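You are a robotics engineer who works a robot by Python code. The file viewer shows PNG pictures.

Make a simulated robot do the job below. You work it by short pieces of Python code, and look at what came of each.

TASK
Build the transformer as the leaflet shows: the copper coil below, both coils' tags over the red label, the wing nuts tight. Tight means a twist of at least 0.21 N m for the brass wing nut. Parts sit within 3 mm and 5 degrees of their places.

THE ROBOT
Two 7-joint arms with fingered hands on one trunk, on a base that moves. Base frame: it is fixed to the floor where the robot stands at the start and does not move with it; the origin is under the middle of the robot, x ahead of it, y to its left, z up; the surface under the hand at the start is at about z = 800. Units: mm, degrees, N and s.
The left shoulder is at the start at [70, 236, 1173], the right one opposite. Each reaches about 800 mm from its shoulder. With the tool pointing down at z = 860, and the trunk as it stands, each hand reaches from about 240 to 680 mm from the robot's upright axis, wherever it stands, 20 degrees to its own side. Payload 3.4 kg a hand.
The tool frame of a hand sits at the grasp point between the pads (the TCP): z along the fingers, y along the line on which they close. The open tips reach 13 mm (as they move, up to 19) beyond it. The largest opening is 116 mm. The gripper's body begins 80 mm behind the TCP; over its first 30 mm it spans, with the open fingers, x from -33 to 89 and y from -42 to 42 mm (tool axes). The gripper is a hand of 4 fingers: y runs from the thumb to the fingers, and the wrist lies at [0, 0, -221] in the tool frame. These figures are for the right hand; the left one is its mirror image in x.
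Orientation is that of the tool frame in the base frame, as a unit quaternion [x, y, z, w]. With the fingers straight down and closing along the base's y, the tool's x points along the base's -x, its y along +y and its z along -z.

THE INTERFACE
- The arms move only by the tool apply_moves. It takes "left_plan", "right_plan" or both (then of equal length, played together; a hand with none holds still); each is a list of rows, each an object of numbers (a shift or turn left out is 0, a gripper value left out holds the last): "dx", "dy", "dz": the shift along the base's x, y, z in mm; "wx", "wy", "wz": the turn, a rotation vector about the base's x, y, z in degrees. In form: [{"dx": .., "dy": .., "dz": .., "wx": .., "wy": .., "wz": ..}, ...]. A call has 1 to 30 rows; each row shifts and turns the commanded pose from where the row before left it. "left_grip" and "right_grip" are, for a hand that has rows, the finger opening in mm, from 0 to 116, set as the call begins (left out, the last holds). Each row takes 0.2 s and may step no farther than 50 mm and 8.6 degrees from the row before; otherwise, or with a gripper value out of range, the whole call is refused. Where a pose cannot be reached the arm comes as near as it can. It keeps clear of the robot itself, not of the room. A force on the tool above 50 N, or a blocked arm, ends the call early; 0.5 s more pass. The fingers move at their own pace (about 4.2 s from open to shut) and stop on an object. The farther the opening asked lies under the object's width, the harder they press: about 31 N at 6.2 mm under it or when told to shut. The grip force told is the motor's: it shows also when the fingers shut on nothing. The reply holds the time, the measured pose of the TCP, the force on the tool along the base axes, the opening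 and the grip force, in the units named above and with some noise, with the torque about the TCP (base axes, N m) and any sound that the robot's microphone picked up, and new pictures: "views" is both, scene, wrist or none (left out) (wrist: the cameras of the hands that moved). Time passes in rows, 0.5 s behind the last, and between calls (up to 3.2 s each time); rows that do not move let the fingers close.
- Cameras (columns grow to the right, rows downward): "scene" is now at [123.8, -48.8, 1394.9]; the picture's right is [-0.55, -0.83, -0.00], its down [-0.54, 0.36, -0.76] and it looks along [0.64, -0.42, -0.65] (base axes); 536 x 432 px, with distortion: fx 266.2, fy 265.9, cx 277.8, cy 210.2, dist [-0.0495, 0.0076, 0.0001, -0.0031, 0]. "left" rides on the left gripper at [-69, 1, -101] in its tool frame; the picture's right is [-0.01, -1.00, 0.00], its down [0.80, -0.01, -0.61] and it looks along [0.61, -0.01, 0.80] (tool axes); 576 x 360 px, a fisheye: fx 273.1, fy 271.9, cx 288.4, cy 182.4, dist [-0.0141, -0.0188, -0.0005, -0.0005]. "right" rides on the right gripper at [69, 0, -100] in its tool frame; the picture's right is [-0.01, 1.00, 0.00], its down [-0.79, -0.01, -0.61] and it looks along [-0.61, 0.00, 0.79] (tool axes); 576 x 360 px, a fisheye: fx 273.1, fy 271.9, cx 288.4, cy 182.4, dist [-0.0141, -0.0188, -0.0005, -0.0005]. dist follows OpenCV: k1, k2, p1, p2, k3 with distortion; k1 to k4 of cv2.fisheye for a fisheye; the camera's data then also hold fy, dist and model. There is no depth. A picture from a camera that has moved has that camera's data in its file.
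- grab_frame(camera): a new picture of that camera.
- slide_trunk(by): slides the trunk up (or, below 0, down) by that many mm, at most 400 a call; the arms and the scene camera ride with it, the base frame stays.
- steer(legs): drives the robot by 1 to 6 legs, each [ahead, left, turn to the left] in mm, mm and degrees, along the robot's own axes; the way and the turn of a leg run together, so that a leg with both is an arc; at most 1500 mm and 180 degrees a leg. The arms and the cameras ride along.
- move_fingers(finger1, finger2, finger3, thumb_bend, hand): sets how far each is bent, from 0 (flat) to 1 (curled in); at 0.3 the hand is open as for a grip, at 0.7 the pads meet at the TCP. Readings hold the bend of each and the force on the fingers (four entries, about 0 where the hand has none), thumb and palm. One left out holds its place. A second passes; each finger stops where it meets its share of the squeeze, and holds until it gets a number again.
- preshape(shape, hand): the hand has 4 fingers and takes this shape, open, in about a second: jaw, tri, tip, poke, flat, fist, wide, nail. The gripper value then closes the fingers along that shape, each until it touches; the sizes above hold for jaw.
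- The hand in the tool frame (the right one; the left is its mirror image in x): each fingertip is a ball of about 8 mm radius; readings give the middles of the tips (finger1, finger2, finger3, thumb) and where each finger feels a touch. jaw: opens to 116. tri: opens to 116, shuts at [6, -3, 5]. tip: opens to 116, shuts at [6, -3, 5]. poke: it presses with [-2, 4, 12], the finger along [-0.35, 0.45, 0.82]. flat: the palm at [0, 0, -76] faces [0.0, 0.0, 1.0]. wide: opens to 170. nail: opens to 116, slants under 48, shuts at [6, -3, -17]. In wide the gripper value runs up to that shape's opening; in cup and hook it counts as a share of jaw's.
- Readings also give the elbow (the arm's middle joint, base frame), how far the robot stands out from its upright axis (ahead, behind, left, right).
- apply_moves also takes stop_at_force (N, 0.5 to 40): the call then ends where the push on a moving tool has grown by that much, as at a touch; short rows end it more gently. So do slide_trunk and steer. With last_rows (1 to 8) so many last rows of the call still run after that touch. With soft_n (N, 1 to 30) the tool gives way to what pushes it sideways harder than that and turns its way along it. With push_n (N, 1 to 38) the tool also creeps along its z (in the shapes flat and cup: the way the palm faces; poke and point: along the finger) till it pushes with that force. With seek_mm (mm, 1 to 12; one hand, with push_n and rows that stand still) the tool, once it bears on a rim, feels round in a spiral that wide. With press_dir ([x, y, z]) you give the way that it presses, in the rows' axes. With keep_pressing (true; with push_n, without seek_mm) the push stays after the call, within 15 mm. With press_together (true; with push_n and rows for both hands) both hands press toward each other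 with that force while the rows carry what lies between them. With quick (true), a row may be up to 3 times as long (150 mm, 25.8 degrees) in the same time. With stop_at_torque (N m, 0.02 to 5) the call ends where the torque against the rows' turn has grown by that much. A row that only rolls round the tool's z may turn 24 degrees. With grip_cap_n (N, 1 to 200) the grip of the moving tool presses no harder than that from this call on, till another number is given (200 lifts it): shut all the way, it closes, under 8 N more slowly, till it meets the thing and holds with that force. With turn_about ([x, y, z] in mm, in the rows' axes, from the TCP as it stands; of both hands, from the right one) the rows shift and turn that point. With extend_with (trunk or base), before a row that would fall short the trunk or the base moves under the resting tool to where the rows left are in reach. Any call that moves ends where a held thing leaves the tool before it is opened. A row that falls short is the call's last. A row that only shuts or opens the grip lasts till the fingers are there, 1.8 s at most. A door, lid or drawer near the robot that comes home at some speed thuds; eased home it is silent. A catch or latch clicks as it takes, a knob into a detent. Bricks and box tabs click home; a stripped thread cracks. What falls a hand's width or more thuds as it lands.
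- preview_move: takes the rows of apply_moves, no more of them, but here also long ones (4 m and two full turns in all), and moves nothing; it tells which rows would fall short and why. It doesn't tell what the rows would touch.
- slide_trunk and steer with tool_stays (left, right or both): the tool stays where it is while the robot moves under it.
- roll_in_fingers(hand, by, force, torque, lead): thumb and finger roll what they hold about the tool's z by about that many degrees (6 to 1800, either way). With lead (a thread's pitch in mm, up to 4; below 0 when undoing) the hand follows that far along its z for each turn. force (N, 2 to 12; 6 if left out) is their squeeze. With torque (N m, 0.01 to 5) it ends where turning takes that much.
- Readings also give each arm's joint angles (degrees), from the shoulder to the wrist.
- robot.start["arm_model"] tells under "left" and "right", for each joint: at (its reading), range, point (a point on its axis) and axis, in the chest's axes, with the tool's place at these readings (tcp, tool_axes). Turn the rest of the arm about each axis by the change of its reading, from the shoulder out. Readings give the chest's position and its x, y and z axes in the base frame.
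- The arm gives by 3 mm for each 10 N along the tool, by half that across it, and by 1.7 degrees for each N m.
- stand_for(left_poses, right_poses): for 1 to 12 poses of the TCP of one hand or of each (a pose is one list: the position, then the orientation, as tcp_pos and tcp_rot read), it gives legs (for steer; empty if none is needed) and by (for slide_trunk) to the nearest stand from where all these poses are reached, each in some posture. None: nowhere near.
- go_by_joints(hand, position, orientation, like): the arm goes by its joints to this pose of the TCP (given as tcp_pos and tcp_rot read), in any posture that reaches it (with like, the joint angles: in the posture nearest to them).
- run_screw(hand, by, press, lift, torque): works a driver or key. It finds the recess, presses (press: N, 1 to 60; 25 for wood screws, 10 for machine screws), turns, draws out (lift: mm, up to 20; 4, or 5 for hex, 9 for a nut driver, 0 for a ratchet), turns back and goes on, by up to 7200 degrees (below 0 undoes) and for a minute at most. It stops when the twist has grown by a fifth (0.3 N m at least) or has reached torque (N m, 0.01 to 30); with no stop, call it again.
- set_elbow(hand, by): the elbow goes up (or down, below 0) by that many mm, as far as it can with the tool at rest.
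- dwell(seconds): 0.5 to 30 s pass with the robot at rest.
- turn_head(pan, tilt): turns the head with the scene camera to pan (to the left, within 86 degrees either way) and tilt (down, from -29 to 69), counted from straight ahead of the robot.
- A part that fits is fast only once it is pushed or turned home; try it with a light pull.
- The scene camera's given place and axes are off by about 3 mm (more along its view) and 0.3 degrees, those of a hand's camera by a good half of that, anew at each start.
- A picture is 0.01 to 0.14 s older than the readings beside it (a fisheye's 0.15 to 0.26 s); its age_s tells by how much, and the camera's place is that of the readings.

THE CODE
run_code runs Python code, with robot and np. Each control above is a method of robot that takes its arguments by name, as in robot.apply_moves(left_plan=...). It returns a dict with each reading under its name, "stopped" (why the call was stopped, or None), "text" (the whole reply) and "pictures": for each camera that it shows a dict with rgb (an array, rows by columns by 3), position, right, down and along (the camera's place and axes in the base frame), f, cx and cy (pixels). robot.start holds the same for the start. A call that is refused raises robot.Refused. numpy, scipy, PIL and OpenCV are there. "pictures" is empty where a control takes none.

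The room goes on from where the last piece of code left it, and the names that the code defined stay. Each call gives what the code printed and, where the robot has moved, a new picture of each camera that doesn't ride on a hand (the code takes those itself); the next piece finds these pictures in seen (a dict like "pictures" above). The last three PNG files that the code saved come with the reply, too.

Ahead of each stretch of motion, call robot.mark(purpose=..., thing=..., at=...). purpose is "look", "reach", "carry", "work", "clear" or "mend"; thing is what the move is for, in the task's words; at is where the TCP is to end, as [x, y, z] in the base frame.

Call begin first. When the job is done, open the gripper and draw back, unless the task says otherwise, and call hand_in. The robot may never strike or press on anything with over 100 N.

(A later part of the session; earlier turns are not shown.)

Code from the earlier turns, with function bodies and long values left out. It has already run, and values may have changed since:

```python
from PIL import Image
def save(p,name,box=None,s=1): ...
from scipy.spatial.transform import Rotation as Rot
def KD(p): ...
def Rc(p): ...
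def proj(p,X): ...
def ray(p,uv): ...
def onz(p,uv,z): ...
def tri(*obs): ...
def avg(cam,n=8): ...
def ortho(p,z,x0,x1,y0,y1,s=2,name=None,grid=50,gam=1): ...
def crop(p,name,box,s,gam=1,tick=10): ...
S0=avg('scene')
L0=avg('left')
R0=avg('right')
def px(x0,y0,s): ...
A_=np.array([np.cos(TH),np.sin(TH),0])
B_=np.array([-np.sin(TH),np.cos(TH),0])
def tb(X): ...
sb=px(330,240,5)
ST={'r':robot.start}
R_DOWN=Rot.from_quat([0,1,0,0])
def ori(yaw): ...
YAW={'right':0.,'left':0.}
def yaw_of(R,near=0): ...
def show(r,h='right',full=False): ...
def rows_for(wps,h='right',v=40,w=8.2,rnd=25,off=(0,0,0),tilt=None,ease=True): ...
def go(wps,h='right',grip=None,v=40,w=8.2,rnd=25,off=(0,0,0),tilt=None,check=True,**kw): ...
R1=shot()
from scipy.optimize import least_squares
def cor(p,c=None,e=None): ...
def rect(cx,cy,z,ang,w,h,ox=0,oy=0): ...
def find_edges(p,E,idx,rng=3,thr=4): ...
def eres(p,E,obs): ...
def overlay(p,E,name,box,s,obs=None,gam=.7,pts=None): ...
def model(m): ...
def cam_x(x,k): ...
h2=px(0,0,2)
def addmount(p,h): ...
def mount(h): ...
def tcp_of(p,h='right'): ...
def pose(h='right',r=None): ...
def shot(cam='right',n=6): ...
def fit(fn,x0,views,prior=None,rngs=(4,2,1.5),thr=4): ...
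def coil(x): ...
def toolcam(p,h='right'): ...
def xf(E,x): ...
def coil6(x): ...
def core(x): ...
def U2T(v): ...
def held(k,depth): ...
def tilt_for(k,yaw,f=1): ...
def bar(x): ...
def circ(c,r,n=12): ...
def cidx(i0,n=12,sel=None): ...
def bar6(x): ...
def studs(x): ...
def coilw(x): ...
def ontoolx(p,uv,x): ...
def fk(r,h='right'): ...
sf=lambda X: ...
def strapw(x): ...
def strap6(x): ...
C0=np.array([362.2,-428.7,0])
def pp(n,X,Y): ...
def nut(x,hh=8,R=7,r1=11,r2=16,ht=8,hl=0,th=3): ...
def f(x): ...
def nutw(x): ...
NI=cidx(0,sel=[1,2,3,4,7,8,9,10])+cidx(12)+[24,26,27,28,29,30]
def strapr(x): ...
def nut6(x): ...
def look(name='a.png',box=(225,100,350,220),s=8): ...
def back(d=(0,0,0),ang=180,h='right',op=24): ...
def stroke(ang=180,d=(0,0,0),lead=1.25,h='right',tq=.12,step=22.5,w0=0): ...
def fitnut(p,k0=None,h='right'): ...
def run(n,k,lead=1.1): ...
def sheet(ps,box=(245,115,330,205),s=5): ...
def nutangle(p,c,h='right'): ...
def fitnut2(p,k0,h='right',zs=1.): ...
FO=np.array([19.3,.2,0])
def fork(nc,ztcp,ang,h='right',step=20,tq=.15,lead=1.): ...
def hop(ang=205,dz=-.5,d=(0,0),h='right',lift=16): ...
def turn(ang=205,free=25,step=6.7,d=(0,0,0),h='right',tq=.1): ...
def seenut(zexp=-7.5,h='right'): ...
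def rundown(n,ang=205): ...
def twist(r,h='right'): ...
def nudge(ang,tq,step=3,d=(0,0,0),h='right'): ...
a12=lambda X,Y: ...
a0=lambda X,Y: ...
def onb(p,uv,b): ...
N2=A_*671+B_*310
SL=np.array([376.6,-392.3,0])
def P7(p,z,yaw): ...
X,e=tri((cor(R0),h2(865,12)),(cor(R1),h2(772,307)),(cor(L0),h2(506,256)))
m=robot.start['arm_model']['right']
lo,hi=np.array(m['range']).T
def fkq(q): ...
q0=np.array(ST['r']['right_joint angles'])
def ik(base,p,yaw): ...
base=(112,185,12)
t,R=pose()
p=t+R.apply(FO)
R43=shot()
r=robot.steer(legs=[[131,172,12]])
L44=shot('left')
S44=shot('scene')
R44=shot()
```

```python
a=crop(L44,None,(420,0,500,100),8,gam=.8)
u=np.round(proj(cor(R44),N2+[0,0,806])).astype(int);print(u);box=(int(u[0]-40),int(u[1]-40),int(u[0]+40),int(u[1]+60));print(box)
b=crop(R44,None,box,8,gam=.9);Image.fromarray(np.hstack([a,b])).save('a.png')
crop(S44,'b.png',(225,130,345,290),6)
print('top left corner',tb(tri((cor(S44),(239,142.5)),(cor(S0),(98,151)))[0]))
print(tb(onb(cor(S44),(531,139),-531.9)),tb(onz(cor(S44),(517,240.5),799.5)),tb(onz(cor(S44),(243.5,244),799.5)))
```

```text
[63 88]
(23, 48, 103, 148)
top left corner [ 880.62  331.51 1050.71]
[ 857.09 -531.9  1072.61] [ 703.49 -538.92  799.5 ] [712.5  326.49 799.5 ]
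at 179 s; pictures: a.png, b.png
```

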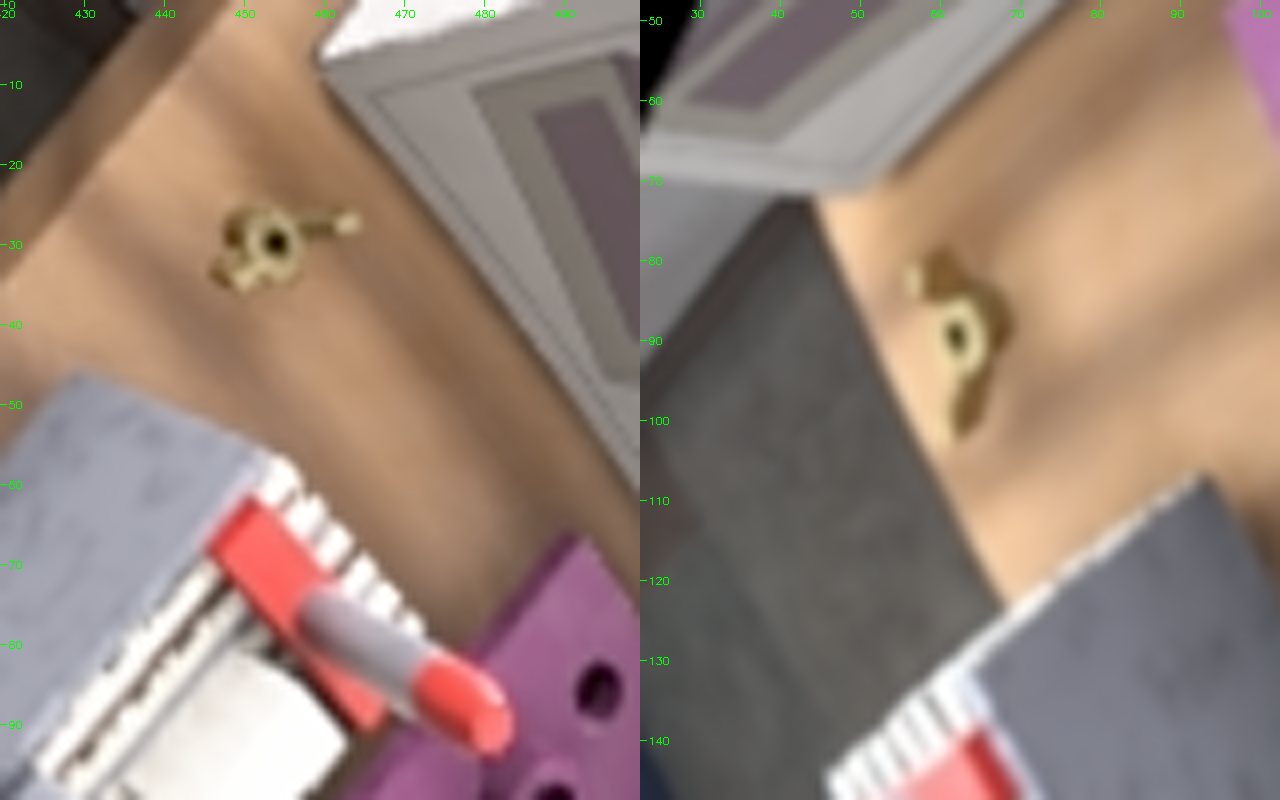

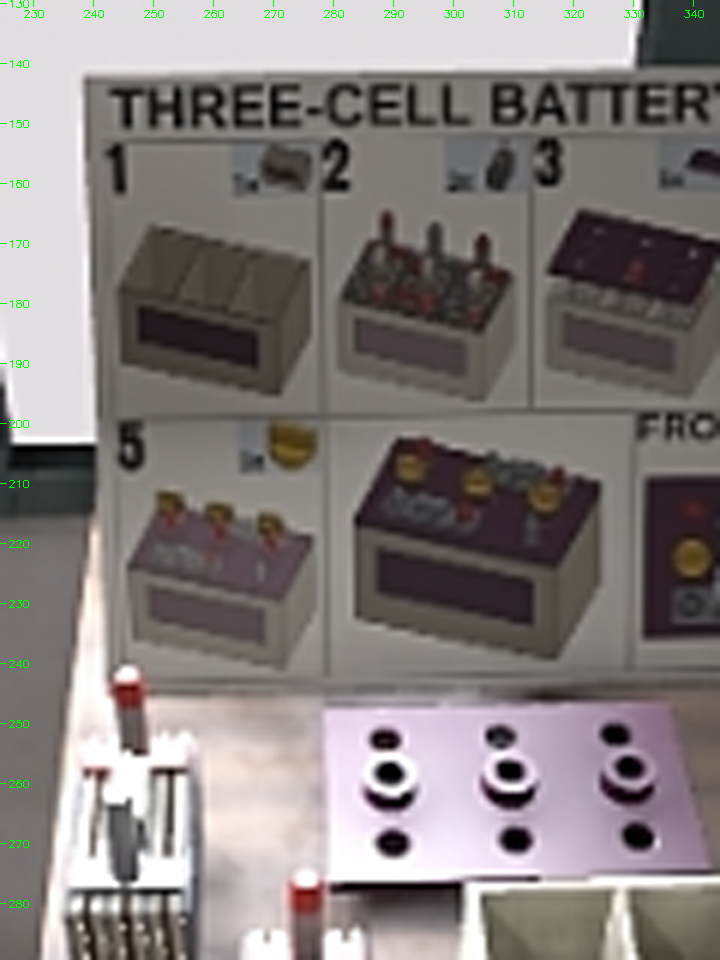

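```python
la=px(420,0,8);rb_=lambda X,Y:px(23,48,8)(X-640,Y)
Q={}
for n,(a,b) in {'hub':((275,242),(957,336)),'wA':((347,222),(911,275)),'wB':((250,277),(946,425)),'leaflet corner':((320,62),(866,188)),}.items():
    X,e=tri((cor(L44),la(*a)),(cor(R44),rb_(*b)));Q[n]=X;print(n,X,tb(X),e)
d=Q['wA']-Q['wB'];print(np.degrees(np.arctan2(d[1],d[0])))
print('edge',tb(onb(cor(R44),rb_(645,178),327)),tb(onb(cor(L44),la(590,18),327)))
print('pack',tb(onz(cor(L44),la(82,368),799.5)),tb(onz(cor(R44),rb_(1207,470),799.5)))
```

```text
hub [736.14  63.37 804.98] [668.98 313.66 804.98] [array([ 0.4, -0.5]), array([0.5, 0.5])]
wA [747.1   54.32 813.  ] [682.39 308.95 813.  ] [array([ 0.6, -0.6]), array([0.7, 0.8])]
wB [725.9   71.36 813.12] [656.61 317.62 813.12] [array([ 0.4, -0.4]), array([0.4, 0.5])]
leaflet corner [776.31  62.66 799.66] [706.92 326.87 799.66] [array([ 0.1, -0. ]), array([0.1, 0.1])]
-38.792511116251305
edge [731.39 327.   848.34] [732.38 327.   866.46]
pack [619.3  325.18 799.5 ] [621.82 278.43 799.5 ]
at 179 s; pictures: none, as the robot has not moved
```

```python
N2=np.array([736,63,807.8]);NO2=np.array([-5.5,0,7.5]);TL=(-2*B_)
print((Rot.from_rotvec(TL,degrees=True)*ori(141.2)).apply([0,0,-1])@A_)
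robot.mark(purpose='reach',thing='brass wing nut',at=(N2-ori(141.2).apply(NO2)).tolist())
r=go([(690,-30,965,141.2),(N2[0]-1,N2[1]-3,945,141.2),(N2[0],N2[1],875,141.2)],off=NO2,tilt=TL,v=36,rnd=30)
R45=shot()
n45,ob=fit(lambda x:nut6(np.array([*x[:3],0,0,x[3]])),np.array([*N2,-38.8]),[(R45,NI)],np.array([5,5,1,5]),thr=2,rngs=(5,3,2,1.5))
overlay(cor(R45),nut6(np.array([*n45[:3],0,0,n45[3]]))[:32],'a.png',(150,0,430,260),4,ob[0],gam=.9);
```

```text
-0.034899496702500976
t 181.8 stop None pos [739.84  59.98 884.12] yaw 141.3 z [0.0286, -0.0154, -0.9995] F [0.7, 0.8, -0.2] T [-0.02, 0.02, 0.01] w 13.1 g 0.1
  tips [[18.2, 15.6, 3.9], [-18.9, 14.5, 4.7], [-19.3, -13.8, 3.8], [19.0, -15.0, 5.3]] ff [0.0, 0.0, 0.0, 0.0, 0.0, 0.1] bend [0.65, 0.65, 0.66, 0.66] q [66.1, 32.3, -60.0, 66.0, -117.0, 95.4, -12.3]
   {"right joints allow a turn about the tool's z of": [200.0, -160.0]}
fit [736.55  63.69 807.28 -40.42] sd [0.21 0.18 0.73 0.29] res [(78, 0.1)]
at 182 s; pictures: scene, a.png
```

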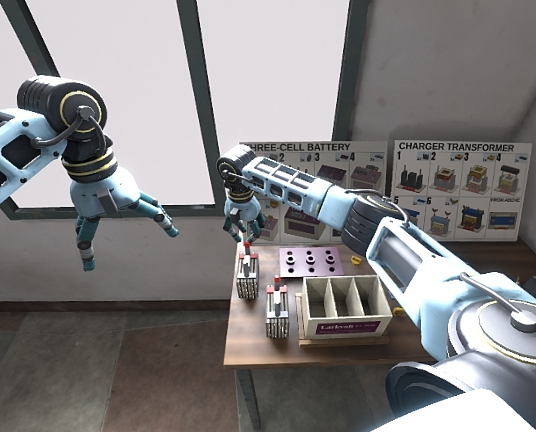

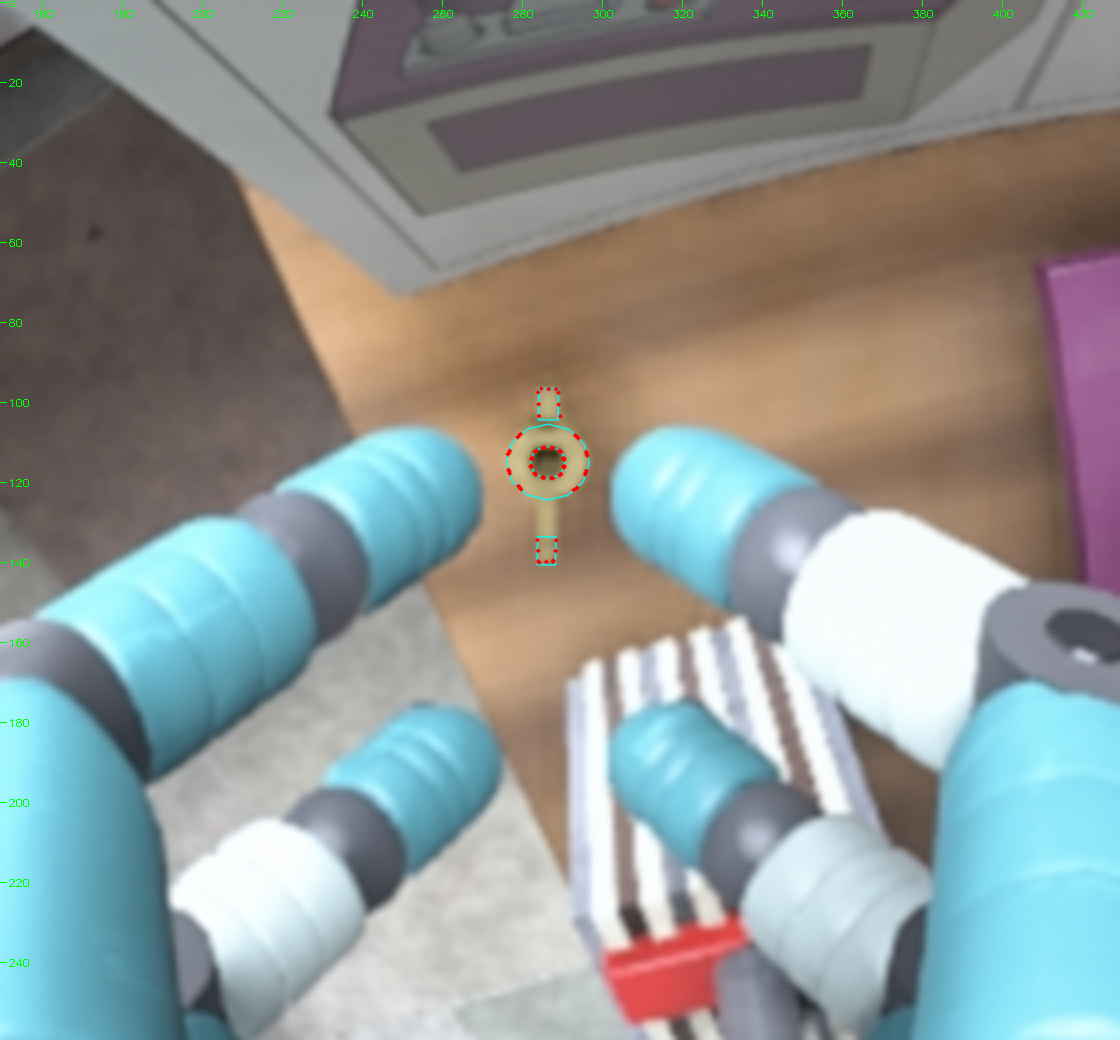

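```python
c_=tb(onz(cor(R45),(249.7,73.3),799.5));print(c_,tb(onb(cor(R45),(156,3.5),c_[1])))
r=go([(n45[0],n45[1],807.8,180+n45[3])],off=NO2,tilt=TL,v=7,stop_at_force=4)
R46=shot()
t,R=tcp_of(R46);e=R_DOWN.apply(R.inv().apply(n45[:3]-t));print(e)
kn,ob=fit(nut6,np.array([*e,0,2,0]),[(toolcam(R46),NI)],np.array([5,5,1,1,1,5]),thr=2,rngs=(4,3,2,1.5))
overlay(cor(toolcam(R46)),nut6(kn)[:32],'a.png',(220,90,360,230),7,ob[0],gam=.9);
```

```text
[705.17 328.31 799.5 ] [758.62 328.31 896.57]
t 185.3 stop None pos [741.74  60.28 814.35] yaw 139.7 z [0.0325, -0.0128, -0.9994] F [-0.6, -0.2, -0.3] T [0.02, 0.02, 0.03] w 12.8 g 0.1
  tips [[18.2, 15.6, 3.9], [-18.9, 14.5, 4.7], [-19.3, -13.8, 3.8], [19.0, -15.0, 5.3]] ff [0.0, 0.6, 0.1, 0.0, 0.0, 0.1] bend [0.65, 0.65, 0.66, 0.66] q [61.1, 30.0, -62.2, 60.2, -119.1, 86.5, -13.0]
   {'right_touch': [None, [-23.4, 15.9, 14.2], None, None], "right joints allow a turn about the tool's z of": [200.0, -160.0]}
[ 6.4   0.83 -6.85]
fit [ 4.25 -0.57 -4.67  0.99  0.5   0.2 ] sd [0.35 0.03 0.48 0.36 0.51 0.2 ] res [(80, 0.28)]
at 185 s; pictures: scene, a.png
```

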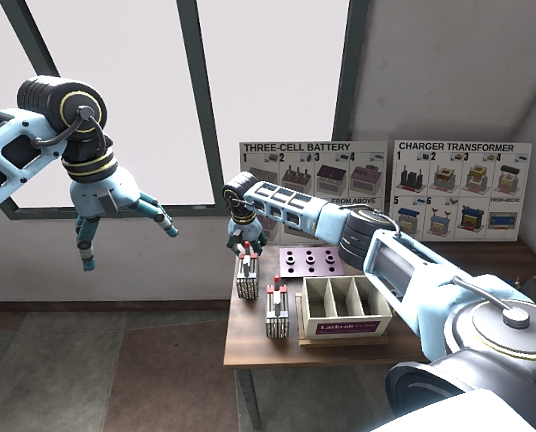

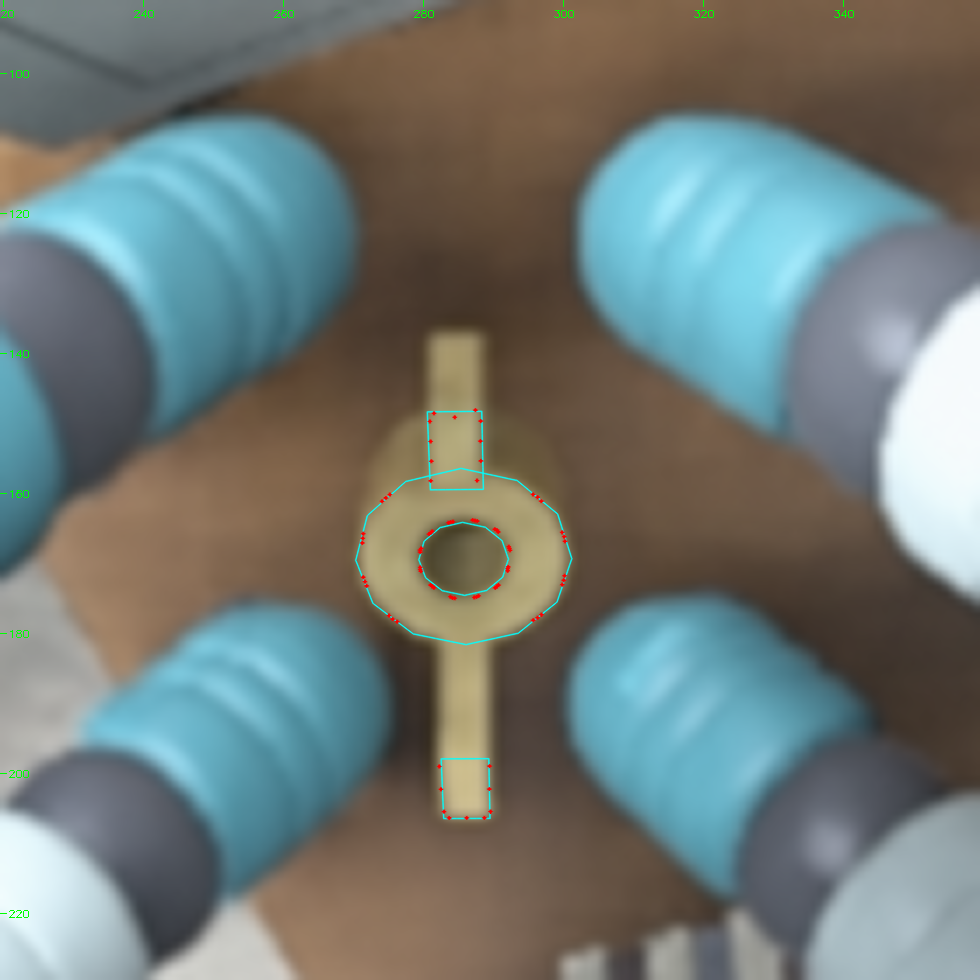

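```python
t,R=pose();d=R.apply([.5,-.5,0])
show(robot.apply_moves(right_plan=[dict(dz=2.5,dx=d[0],dy=d[1]),{},{},{},{}],right_grip=0,grip_cap_n=16))
R47=shot()
NI4=cidx(0,sel=[1,2,3,4,7,8,9,10])+cidx(12)+[25,28,29,30]
kn,ob=fit(nut6,np.array([5,0,-7,0,1,0]),[(toolcam(R47),NI4)],np.array([5,5,2,2,3,5]),thr=2,rngs=(4,3,2,1.5))
overlay(cor(toolcam(R47)),nut6(kn)[:32],'a.png',(220,90,360,230),7,ob[0],gam=.9);
s43,ob=fit(strapr,[362.6,-429.5,883.5,69.8],[(R43,[1,2,(3,.1,.5),(0,.45,.7)])],np.array([3,3,3,3]),thr=2)
SL=s43[:3]+40*np.array([np.cos(np.radians(s43[3])),np.sin(np.radians(s43[3])),0]);print(SL)
t,R=pose();NO=held(kn,8);p=t+R.apply(NO)
for yw in (140,160,200,250):
    wp=[(p[0],p[1],900,139.7),(700,-40,945,139.7),(450,-330,945,yw),(SL[0],SL[1],930,yw),(SL[0],SL[1],885,yw)]
    rows=rows_for(wp,off=NO,v=36);print(yw,len(rows),robot.preview_move(right_plan=rows)['text'].split('\n')[0])
```

```text
t 186.6 stop None pos [741.85  59.74 817.71] yaw 139.7 z [0.0326, -0.0112, -0.9994] F [0.8, 0.7, -0.4] T [-0.03, 0.0, 0.0] w 0.0 g 2.7
  tips [[19.2, 7.5, 4.3], [-19.2, 7.3, 5.0], [-19.1, -8.4, 4.1], [19.1, -4.7, 5.3]] ff [0.0, 2.9, 2.8, 0.0, 0.1, 0.1] bend [0.7, 0.7, 0.7, 0.7] q [61.4, 30.0, -62.2, 60.1, -119.1, 86.7, -13.1]
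   {'left_mean force': [-0.08, 0.06, 0.08], 'right_mean force': [-0.21, 0.04, -0.17], 'right_touch': [None, [-19.2, 2.1, 5.2], [-18.4, -2.1, 5.4], None], "right joints allow a turn about the tool's z of": [200.0, -160.0]}
fit [ 5.42 -0.39 -6.83  0.37 -2.28 -0.17] sd [0.4  0.04 0.57 1.09 0.46 0.68] res [(71, 0.34)]
fit [ 363.6  -431.92  883.95   70.58] sd [0.1  0.08 0.24 0.24] res [(43, 0.2)]
[ 376.9  -394.19  883.95]
140 22 every row is in reach
160 22 every row is in reach
200 22 every row is in reach
250 24 right hand would fall short: row 22, 23 (row 22: joint 7 at its end (1 is at the shoulder); short by 8.0 mm and 0.0 degrees; another posture of the arm reaches the last pose; with extend_with the robot looks for a place from which the rows are in reach)
at 187 s; pictures: scene, a.png
```

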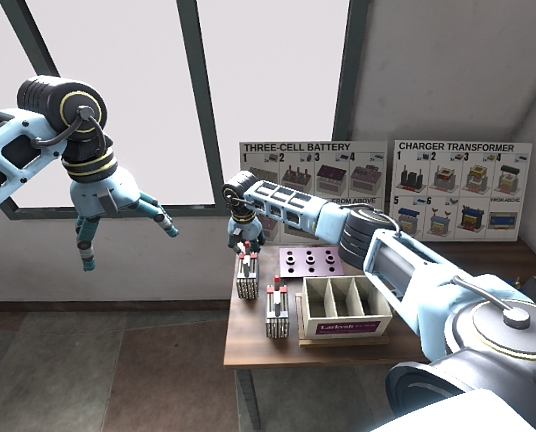

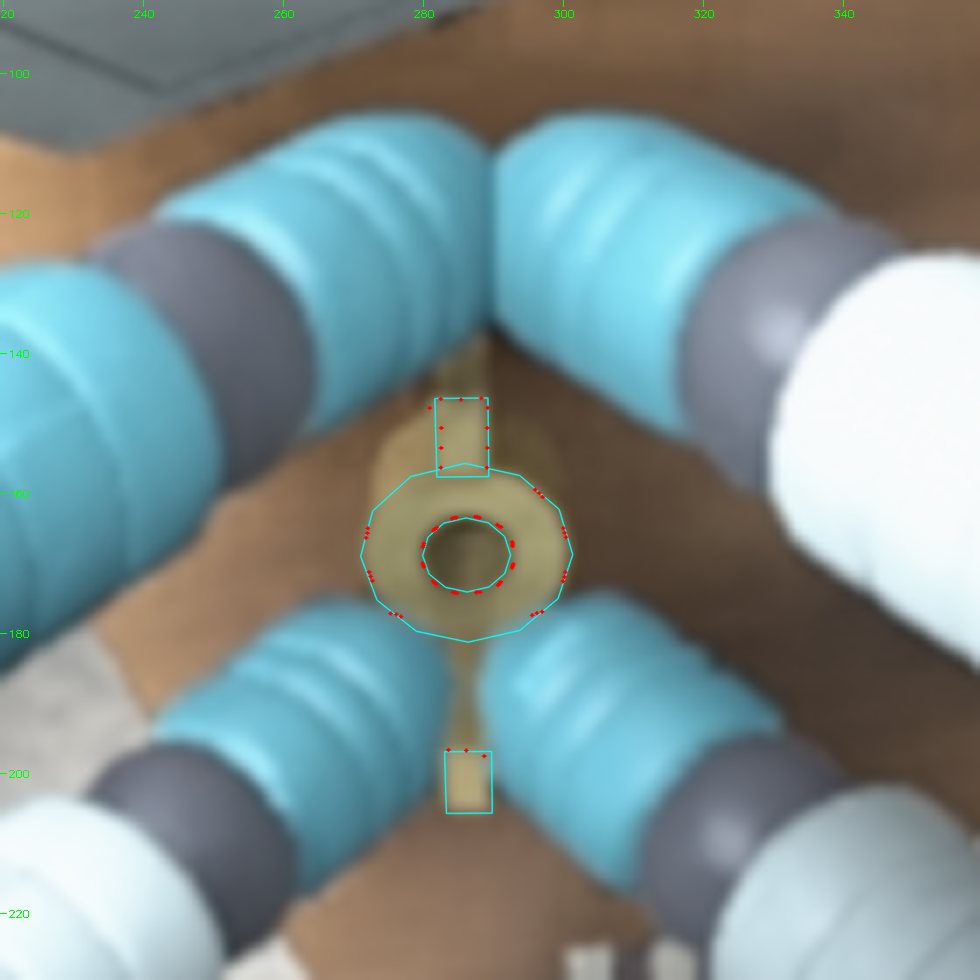

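```python
robot.mark(purpose='carry',thing='brass wing nut',at=(np.array([SL[0],SL[1],890])-ori(160).apply(NO)).tolist())
r=robot.apply_moves(right_plan=[{},dict(dz=3),dict(dz=7),dict(dz=8)]);show(r)
R48=shot()
kn,ob=fit(nut6,kn,[(toolcam(R48),NI4)],np.array([5,5,2,2,3,5]),thr=2,rngs=(4,3,2,1.5))
overlay(cor(toolcam(R48)),nut6(kn)[:32],'a.png',(220,90,360,230),7,ob[0],gam=.9);
```

```text
t 187.9 stop None pos [741.52  60.48 836.  ] yaw 139.8 z [0.0338, -0.0121, -0.9994] F [0.5, -1.2, -0.1] T [0.02, 0.0, -0.01] w 0.0 g 3.0
  tips [[19.2, 7.5, 4.3], [-19.2, 7.3, 5.0], [-19.1, -8.4, 4.1], [19.1, -4.7, 5.3]] ff [0.1, 3.0, 3.0, 0.0, 0.0, 0.0] bend [0.7, 0.7, 0.7, 0.7] q [62.6, 31.0, -61.7, 62.4, -118.4, 89.0, -12.2]
   {'right_touch': [None, [-17.8, 0.9, 4.9], [-18.4, -2.3, 4.6], None], "right joints allow a turn about the tool's z of": [200.0, -160.0]}
fit [ 6.19 -0.44 -8.04  0.46 -3.73 -0.39] sd [0.43 0.05 0.62 1.31 0.7  0.75] res [(72, 0.41)]
at 188 s; pictures: scene, a.png
```

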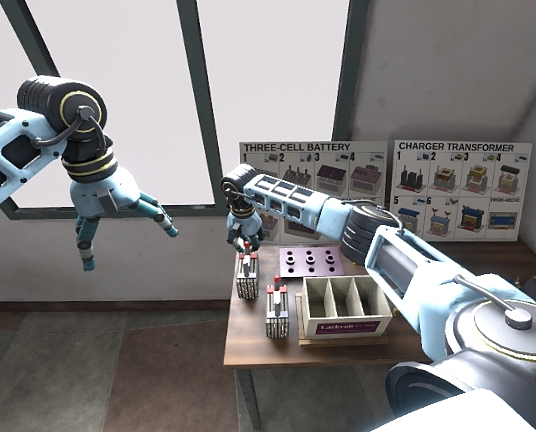

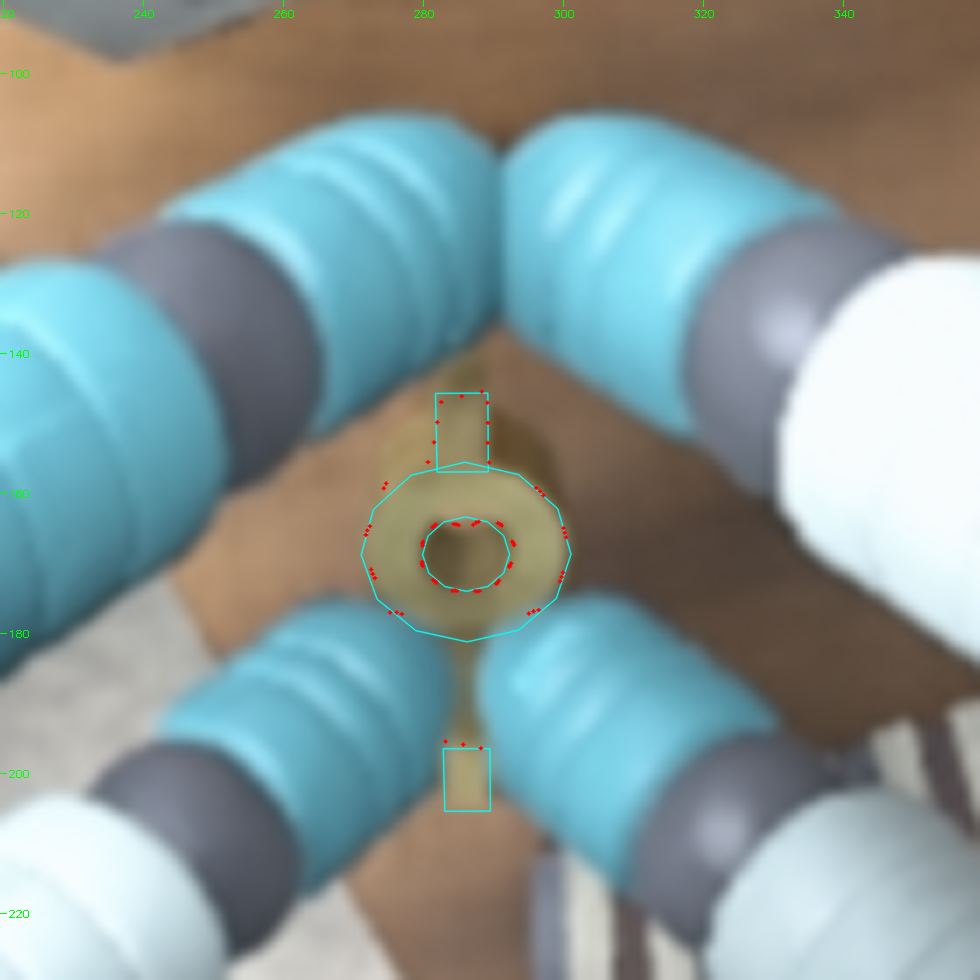

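```python
kn=np.array([5.8,-.4,-7.5,0,-2.5,-.3]);NO=held(kn,8.5);t,R=pose();p=t+R.apply(NO)
r=go([(p[0],p[1],905,139.7),(700,-40,948,139.7),(450,-325,945,157),(SL[0],SL[1],928,160.5),(SL[0],SL[1],905,160.5)],off=NO,tilt=tilt_for(kn,160.5),v=34,rnd=25)
R49=shot(n=10)
kn2,ob=fit(nut6,kn,[(toolcam(R49),NI4)],np.array([5,5,2,2,5,5]),thr=1.5,rngs=(4,3,2,1.5))
a=overlay(cor(toolcam(R49)),nut6(kn2),None,(250,130,320,215),10,ob[0],gam=.7)
b=overlay(cor(R49),strapr(s43)+studs(np.array([*s43,80,15.5,2.9]))+coilw(np.array([*s43[:2],863.7,s43[3]]))[:4],None,(200,20,480,230),4,gam=.7)
Image.fromarray(a).save('a.png');Image.fromarray(b).save('b.png')
```

```text
t 193.0 stop None pos [ 381.18 -396.99  920.83] yaw 160.2 z [0.0438, -0.0121, -0.999] F [0.5, -1.1, -0.1] T [-0.03, 0.02, 0.0] w 0.0 g 2.8
  tips [[19.2, 7.5, 4.3], [-19.2, 7.3, 5.0], [-19.1, -8.4, 4.1], [19.2, -4.9, 3.7]] ff [0.1, 3.1, 3.2, 0.0, 0.0, 0.0] bend [0.7, 0.7, 0.7, 0.7] q [59.3, 137.2, -88.8, 107.7, -73.3, 62.1, -91.2]
   {'right_touch': [None, [-18.0, 1.2, 5.2], [-18.3, -2.5, 4.9], None], "right joints allow a turn about the tool's z of": [330.0, -80.0]}
fit [ 5.97 -0.35 -7.73  1.1  -4.3  -0.49] sd [0.42 0.04 0.6  1.29 0.6  0.74] res [(69, 0.39)]
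at 193 s; pictures: scene, a.png, b.png
```

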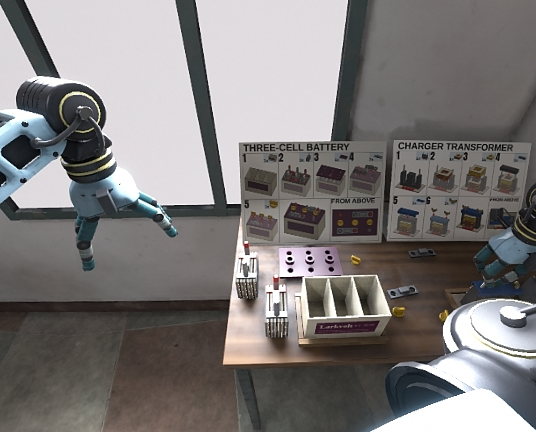

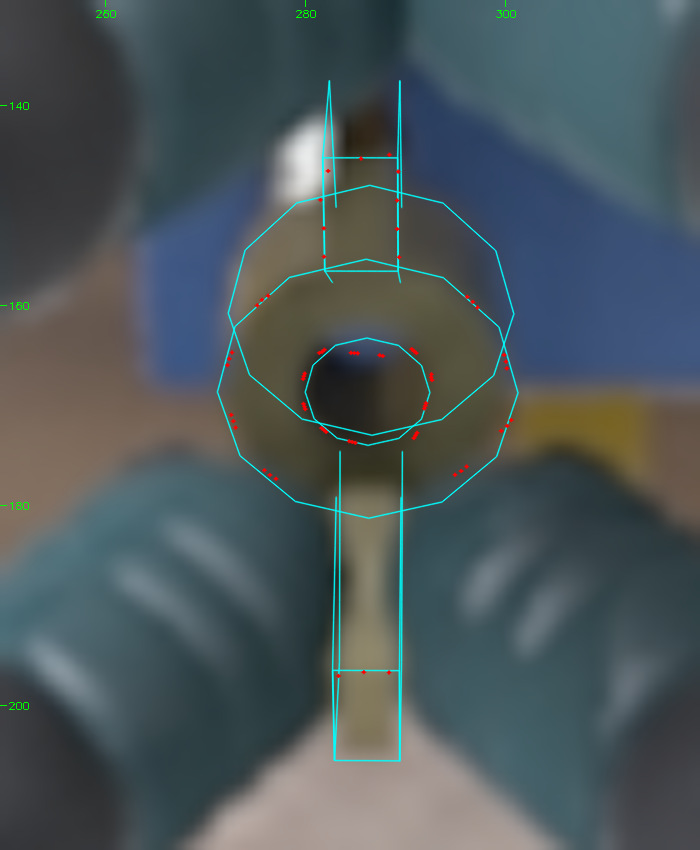

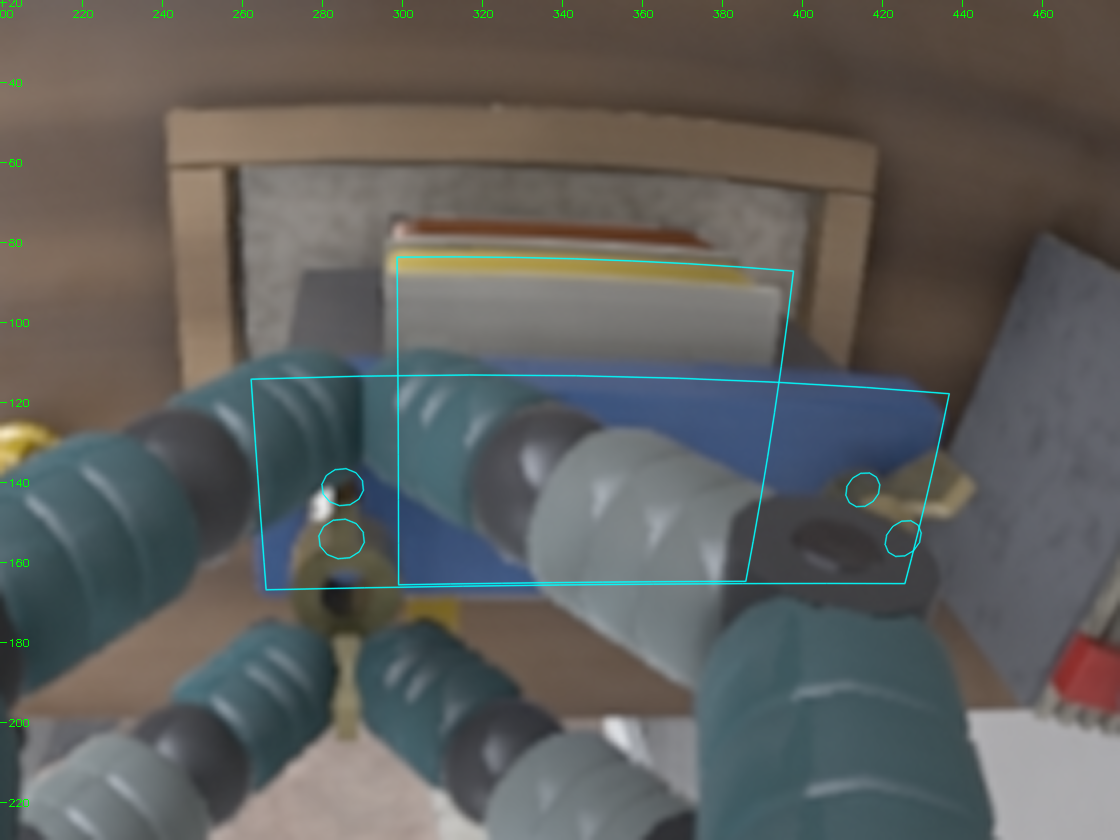

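```python
x0=np.array([s43[0]-1.3,s43[1]+2.3,883,70.3])
s49,ob=fit(strapr,x0,[(R49,[(0,.22,.62),(0,.005,.04),(3,.66,.97),(2,.05,.4),(1,.75,.95)])],np.array([3,3,3,3]),thr=1,rngs=(3,2,1.5))
y49,ob2=fit(coilw,np.array([x0[0]-1,x0[1],863,70.3]),[(R49,[2,(3,.02,.2),(1,.78,.98)])],np.array([3,3,3,3]))
overlay(cor(R49),strapr(s49)+studs(np.array([*s49,80,15.5,2.9]))+coilw(y49)[:4],'a.png',(250,70,450,185),6,ob[0]+ob2[0],gam=.7)
t,R=tcp_of(R49);u=np.array([np.cos(np.radians(s49[3])),np.sin(np.radians(s49[3])),0])
print('stud by strap',tb(s49[:3]+40*u-C0),'by coil',tb(y49[:3]+40*u-C0))
print('stud left edge',tb(onz(cor(R49),(276.8,145),s49[2])-C0),'near edge',tb(onz(cor(R49),(282,140.4),s49[2])-C0))
kn3=np.array([5.8,-.4,-7.5,0,-3.2,-.3]);print('nut',tb(t+R.apply(held(kn3,8.5))-C0))
```

```text
fit [ 361.76 -430.34  884.3    69.01] sd [0.23 0.17 0.54 0.16] res [(32, 0.39)]
fit [ 362.26 -429.15  864.91   70.02] sd [0.12 0.11 0.3  0.27] res [(26, 0.09)]
stud by strap [  0.71  38.3  884.3 ] by coil [  0.76  39.59 864.91]
stud left edge [ -0.33  42.24 884.3 ] near edge [  2.6   39.19 884.3 ]
nut [  1.31  36.73 904.6 ]
at 193 s; pictures: a.png
```

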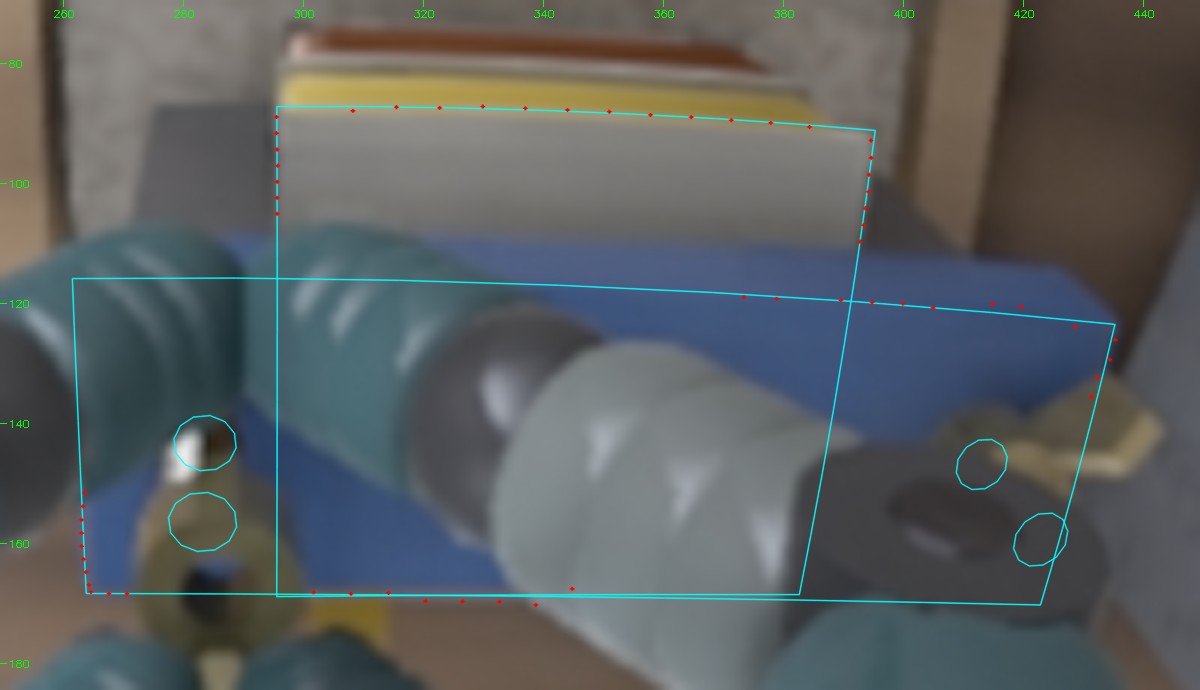

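```python
d=-A_*1.0+B_*2.4
r=robot.apply_moves(right_plan=[dict(dx=d[0],dy=d[1],dz=-1),dict(dz=-1.5)]+[dict(dz=-1)]*7,stop_at_force=1.5);show(r)
R50=shot(n=10)
kn4,ob=fit(nut6,kn2,[(toolcam(R50),NI4)],np.array([5,5,2,2,5,5]),thr=1.5,rngs=(4,3,2,1.5))
a=overlay(cor(toolcam(R50)),nut6(kn4),None,(255,130,320,215),9,ob[0],gam=.7)
b=crop(R50,None,(255,130,320,215),9,gam=.7)
Image.fromarray(np.hstack([a,b])).save('a.png')
```

```text
t 195.1 stop None pos [ 381.7  -395.72  911.91] yaw 160.2 z [0.0441, -0.0132, -0.9989] F [-0.2, -0.2, -0.4] T [0.0, 0.0, -0.01] w 0.0 g 3.1
  tips [[19.2, 7.5, 4.3], [-19.2, 7.3, 5.0], [-19.1, -8.4, 4.1], [19.2, -4.9, 3.7]] ff [0.0, 3.1, 3.1, 0.0, 0.0, 0.0] bend [0.7, 0.7, 0.7, 0.7] q [59.1, 136.4, -89.9, 108.0, -74.0, 60.6, -90.4]
   {'right_touch': [None, [-17.9, 0.7, 4.6], [-18.0, -2.2, 5.3], None], "right joints allow a turn about the tool's z of": [340.0, -80.0]}
fit [ 5.56 -0.57 -7.74 -1.14 -2.84  0.02] sd [0.5  0.04 0.73 1.33 0.49 0.82] res [(68, 0.27)]
at 195 s; pictures: scene, a.png
```

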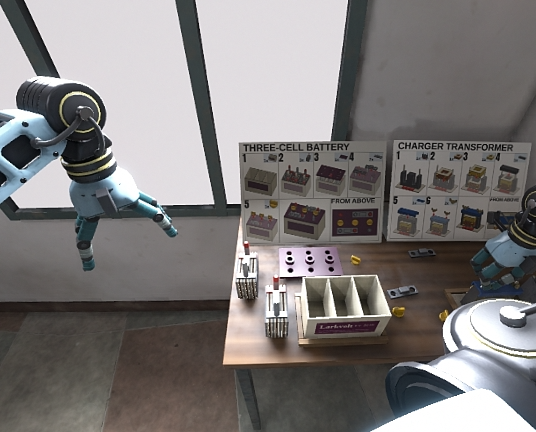

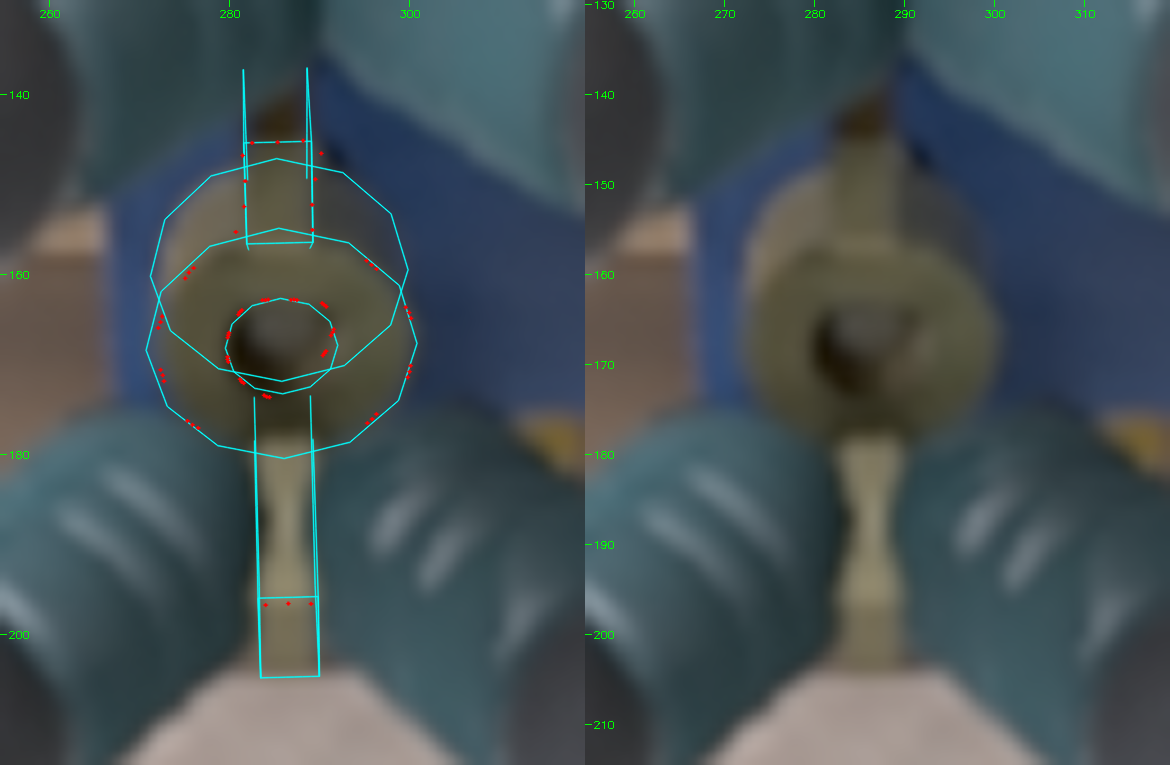

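```python
r=robot.apply_moves(right_plan=[dict(dz=-1)]*4+[dict(dz=-.8)]*6,stop_at_force=2);show(r)
R51=shot(n=8)
t,R=pose()
if 902.5<t[2]<908:
    robot.mark(purpose='work',thing='brass wing nut',at=[376,-388,904])
    ta=R.apply([-5.5,-.5,9]).tolist();print(t+ta)
    r=robot.apply_moves(right_plan=[dict(wz=-8.5)]*30,turn_about=ta,push_n=2,stop_at_torque=.15);YAW['right']=-20;show(r)
R52=shot(n=8)
sheet([R51,R52],(245,125,330,215))
```

```text
t 196.7 stop stopped in row 5 (right hand): the force on the tool changed by as much as was asked; the commanded pose now lies on the row's line, as far along as the tool got pos [ 382.21 -395.02  907.83] yaw 160.1 z [0.0428, -0.0114, -0.999] F [-0.3, 0.3, -0.9] T [-0.03, -0.03, 0.0] w 0.0 g 3.3
  tips [[19.2, 7.5, 4.3], [-19.2, 7.3, 5.0], [-19.1, -8.4, 4.1], [19.2, -4.9, 3.7]] ff [0.1, 2.8, 3.1, 0.0, 0.1, 0.0] bend [0.7, 0.7, 0.7, 0.7] q [59.1, 136.0, -90.5, 107.8, -74.2, 59.9, -90.3]
   {'right_touch': [None, [-18.4, 1.1, 4.7], [-17.2, -2.2, 5.8], None], "right joints allow a turn about the tool's z of": [340.0, -80.0], 'stopped in row 5 (right hand)': "the force on the tool changed by as much as was asked; the commanded pose now lies on the row's line, as far along as the tool got"}
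[ 377.6  -392.78  898.6 ]
t 203.3 stop None pos [ 378.54 -386.89  904.76] yaw -94.7 z [-0.0025, 0.0487, -0.9988] F [0.2, 1.9, 1.9] T [0.01, 0.03, 0.05] w 0.0 g 16.1
  tips [[19.4, 6.9, 3.9], [-19.2, 7.3, 5.0], [-19.2, -6.4, 4.2], [19.6, -3.3, 3.2]] ff [0.1, 16.0, 16.4, 0.1, 0.0, 0.0] bend [0.71, 0.71, 0.71, 0.71] q [6.1, 138.1, -78.8, 105.6, -20.5, 38.4, 132.1]
   {'right_touch': [None, [-18.4, 1.7, 5.2], [-17.9, -0.9, 4.6], None], "right joints allow a turn about the tool's z of": [90.0, -330.0]}
at 203 s; pictures: scene, a.png
```

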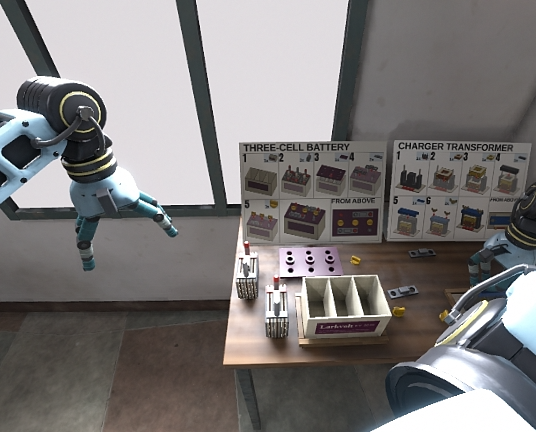

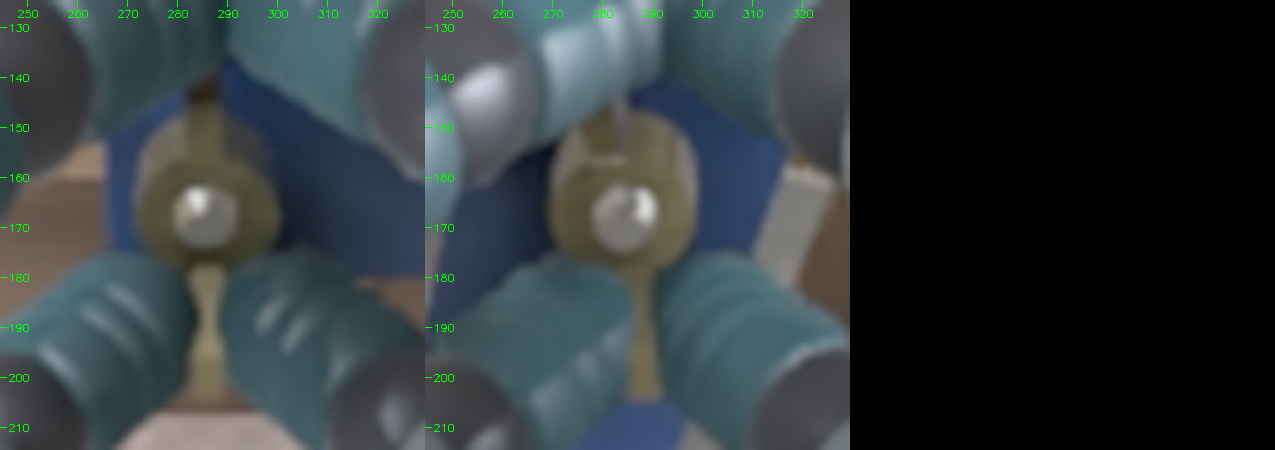

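```python
k,ob=fitnut2(R52,[5,-1.5,-7.5,0,-2.7,7])
t,R=pose();NC=t+R.apply(U2T(k[:3]));wing=YAW['right']+k[5]+180;print(NC,wing)
robot.mark(purpose='work',thing='brass wing nut',at=(np.array([NC[0],NC[1],902])-ori(-65).apply(FO)).tolist())
show(robot.apply_moves(right_plan=[{}],right_grip=13))
t,R=pose();p=t+R.apply(FO);y0=YAW['right']
rows=rows_for([(p[0],p[1],921,y0),(NC[0],NC[1],921,wing-29)],off=FO,v=10,w=17,rnd=4)
r=robot.apply_moves(right_plan=rows,quick=True);YAW['right']=wing-29;show(r)
R53=shot(n=8)
t,R=pose();e=R_DOWN.apply(R.inv().apply(NC-t));print(e)
k,ob=fitnut2(R53,[*e,0,0,nutangle(R53,e)])
overlay(cor(toolcam(R53)),nut6(k)[:32],'a.png',(215,50,360,190),7,ob[0]);
```

```text
fit [ 4.3  -1.24 -6.27 -0.01 -2.68  6.86] sd [0.51 0.05 0.63 0.1  0.1  0.28] res [(42, 0.25)]
[ 376.93 -390.77  898.29] 92.17068303755936
t 204.2 stop None pos [ 378.79 -388.18  903.66] yaw -94.6 z [-0.0045, 0.049, -0.9988] F [0.0, 0.2, -0.4] T [-0.01, 0.0, -0.03] w 13.4 g 0.1
  tips [[19.6, 14.6, 5.1], [-19.1, 15.1, 4.1], [-18.5, -15.1, 4.2], [19.3, -14.4, 4.8]] ff [0.1, 0.0, 0.0, 0.1, 0.0, 0.1] bend [0.66, 0.65, 0.65, 0.65] q [6.0, 138.1, -78.8, 105.6, -20.5, 38.4, 132.1]
   {'left_mean force': [-0.15, -0.14, -0.06], 'right_mean force': [-0.23, 0.63, 0.88], "right joints allow a turn about the tool's z of": [90.0, -330.0]}
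t 207.2 stop None pos [ 385.3  -372.58  922.2 ] yaw 63.1 z [-0.0043, 0.0096, -0.9999] F [0.7, 0.5, -0.6] T [0.02, -0.01, -0.03] w 13.5 g 0.1
  tips [[19.2, 14.3, 5.0], [-19.1, 15.1, 4.1], [-18.5, -15.1, 4.2], [20.1, -14.7, 4.5]] ff [0.0, 0.0, 0.0, 0.0, 0.0, 0.0] bend [0.66, 0.66, 0.65, 0.65] q [39.3, 137.9, -81.7, 111.0, -61.0, 53.4, 5.0]
   {"right joints allow a turn about the tool's z of": [210.0, -180.0]}
[-20.16  -0.96 -23.76]
fit [-22.07  -0.76 -24.03  -0.    -0.02  30.03] sd [0.15 0.03 0.37 0.1  0.1  0.23] res [(48, 0.15)]
at 207 s; pictures: scene, a.png
```

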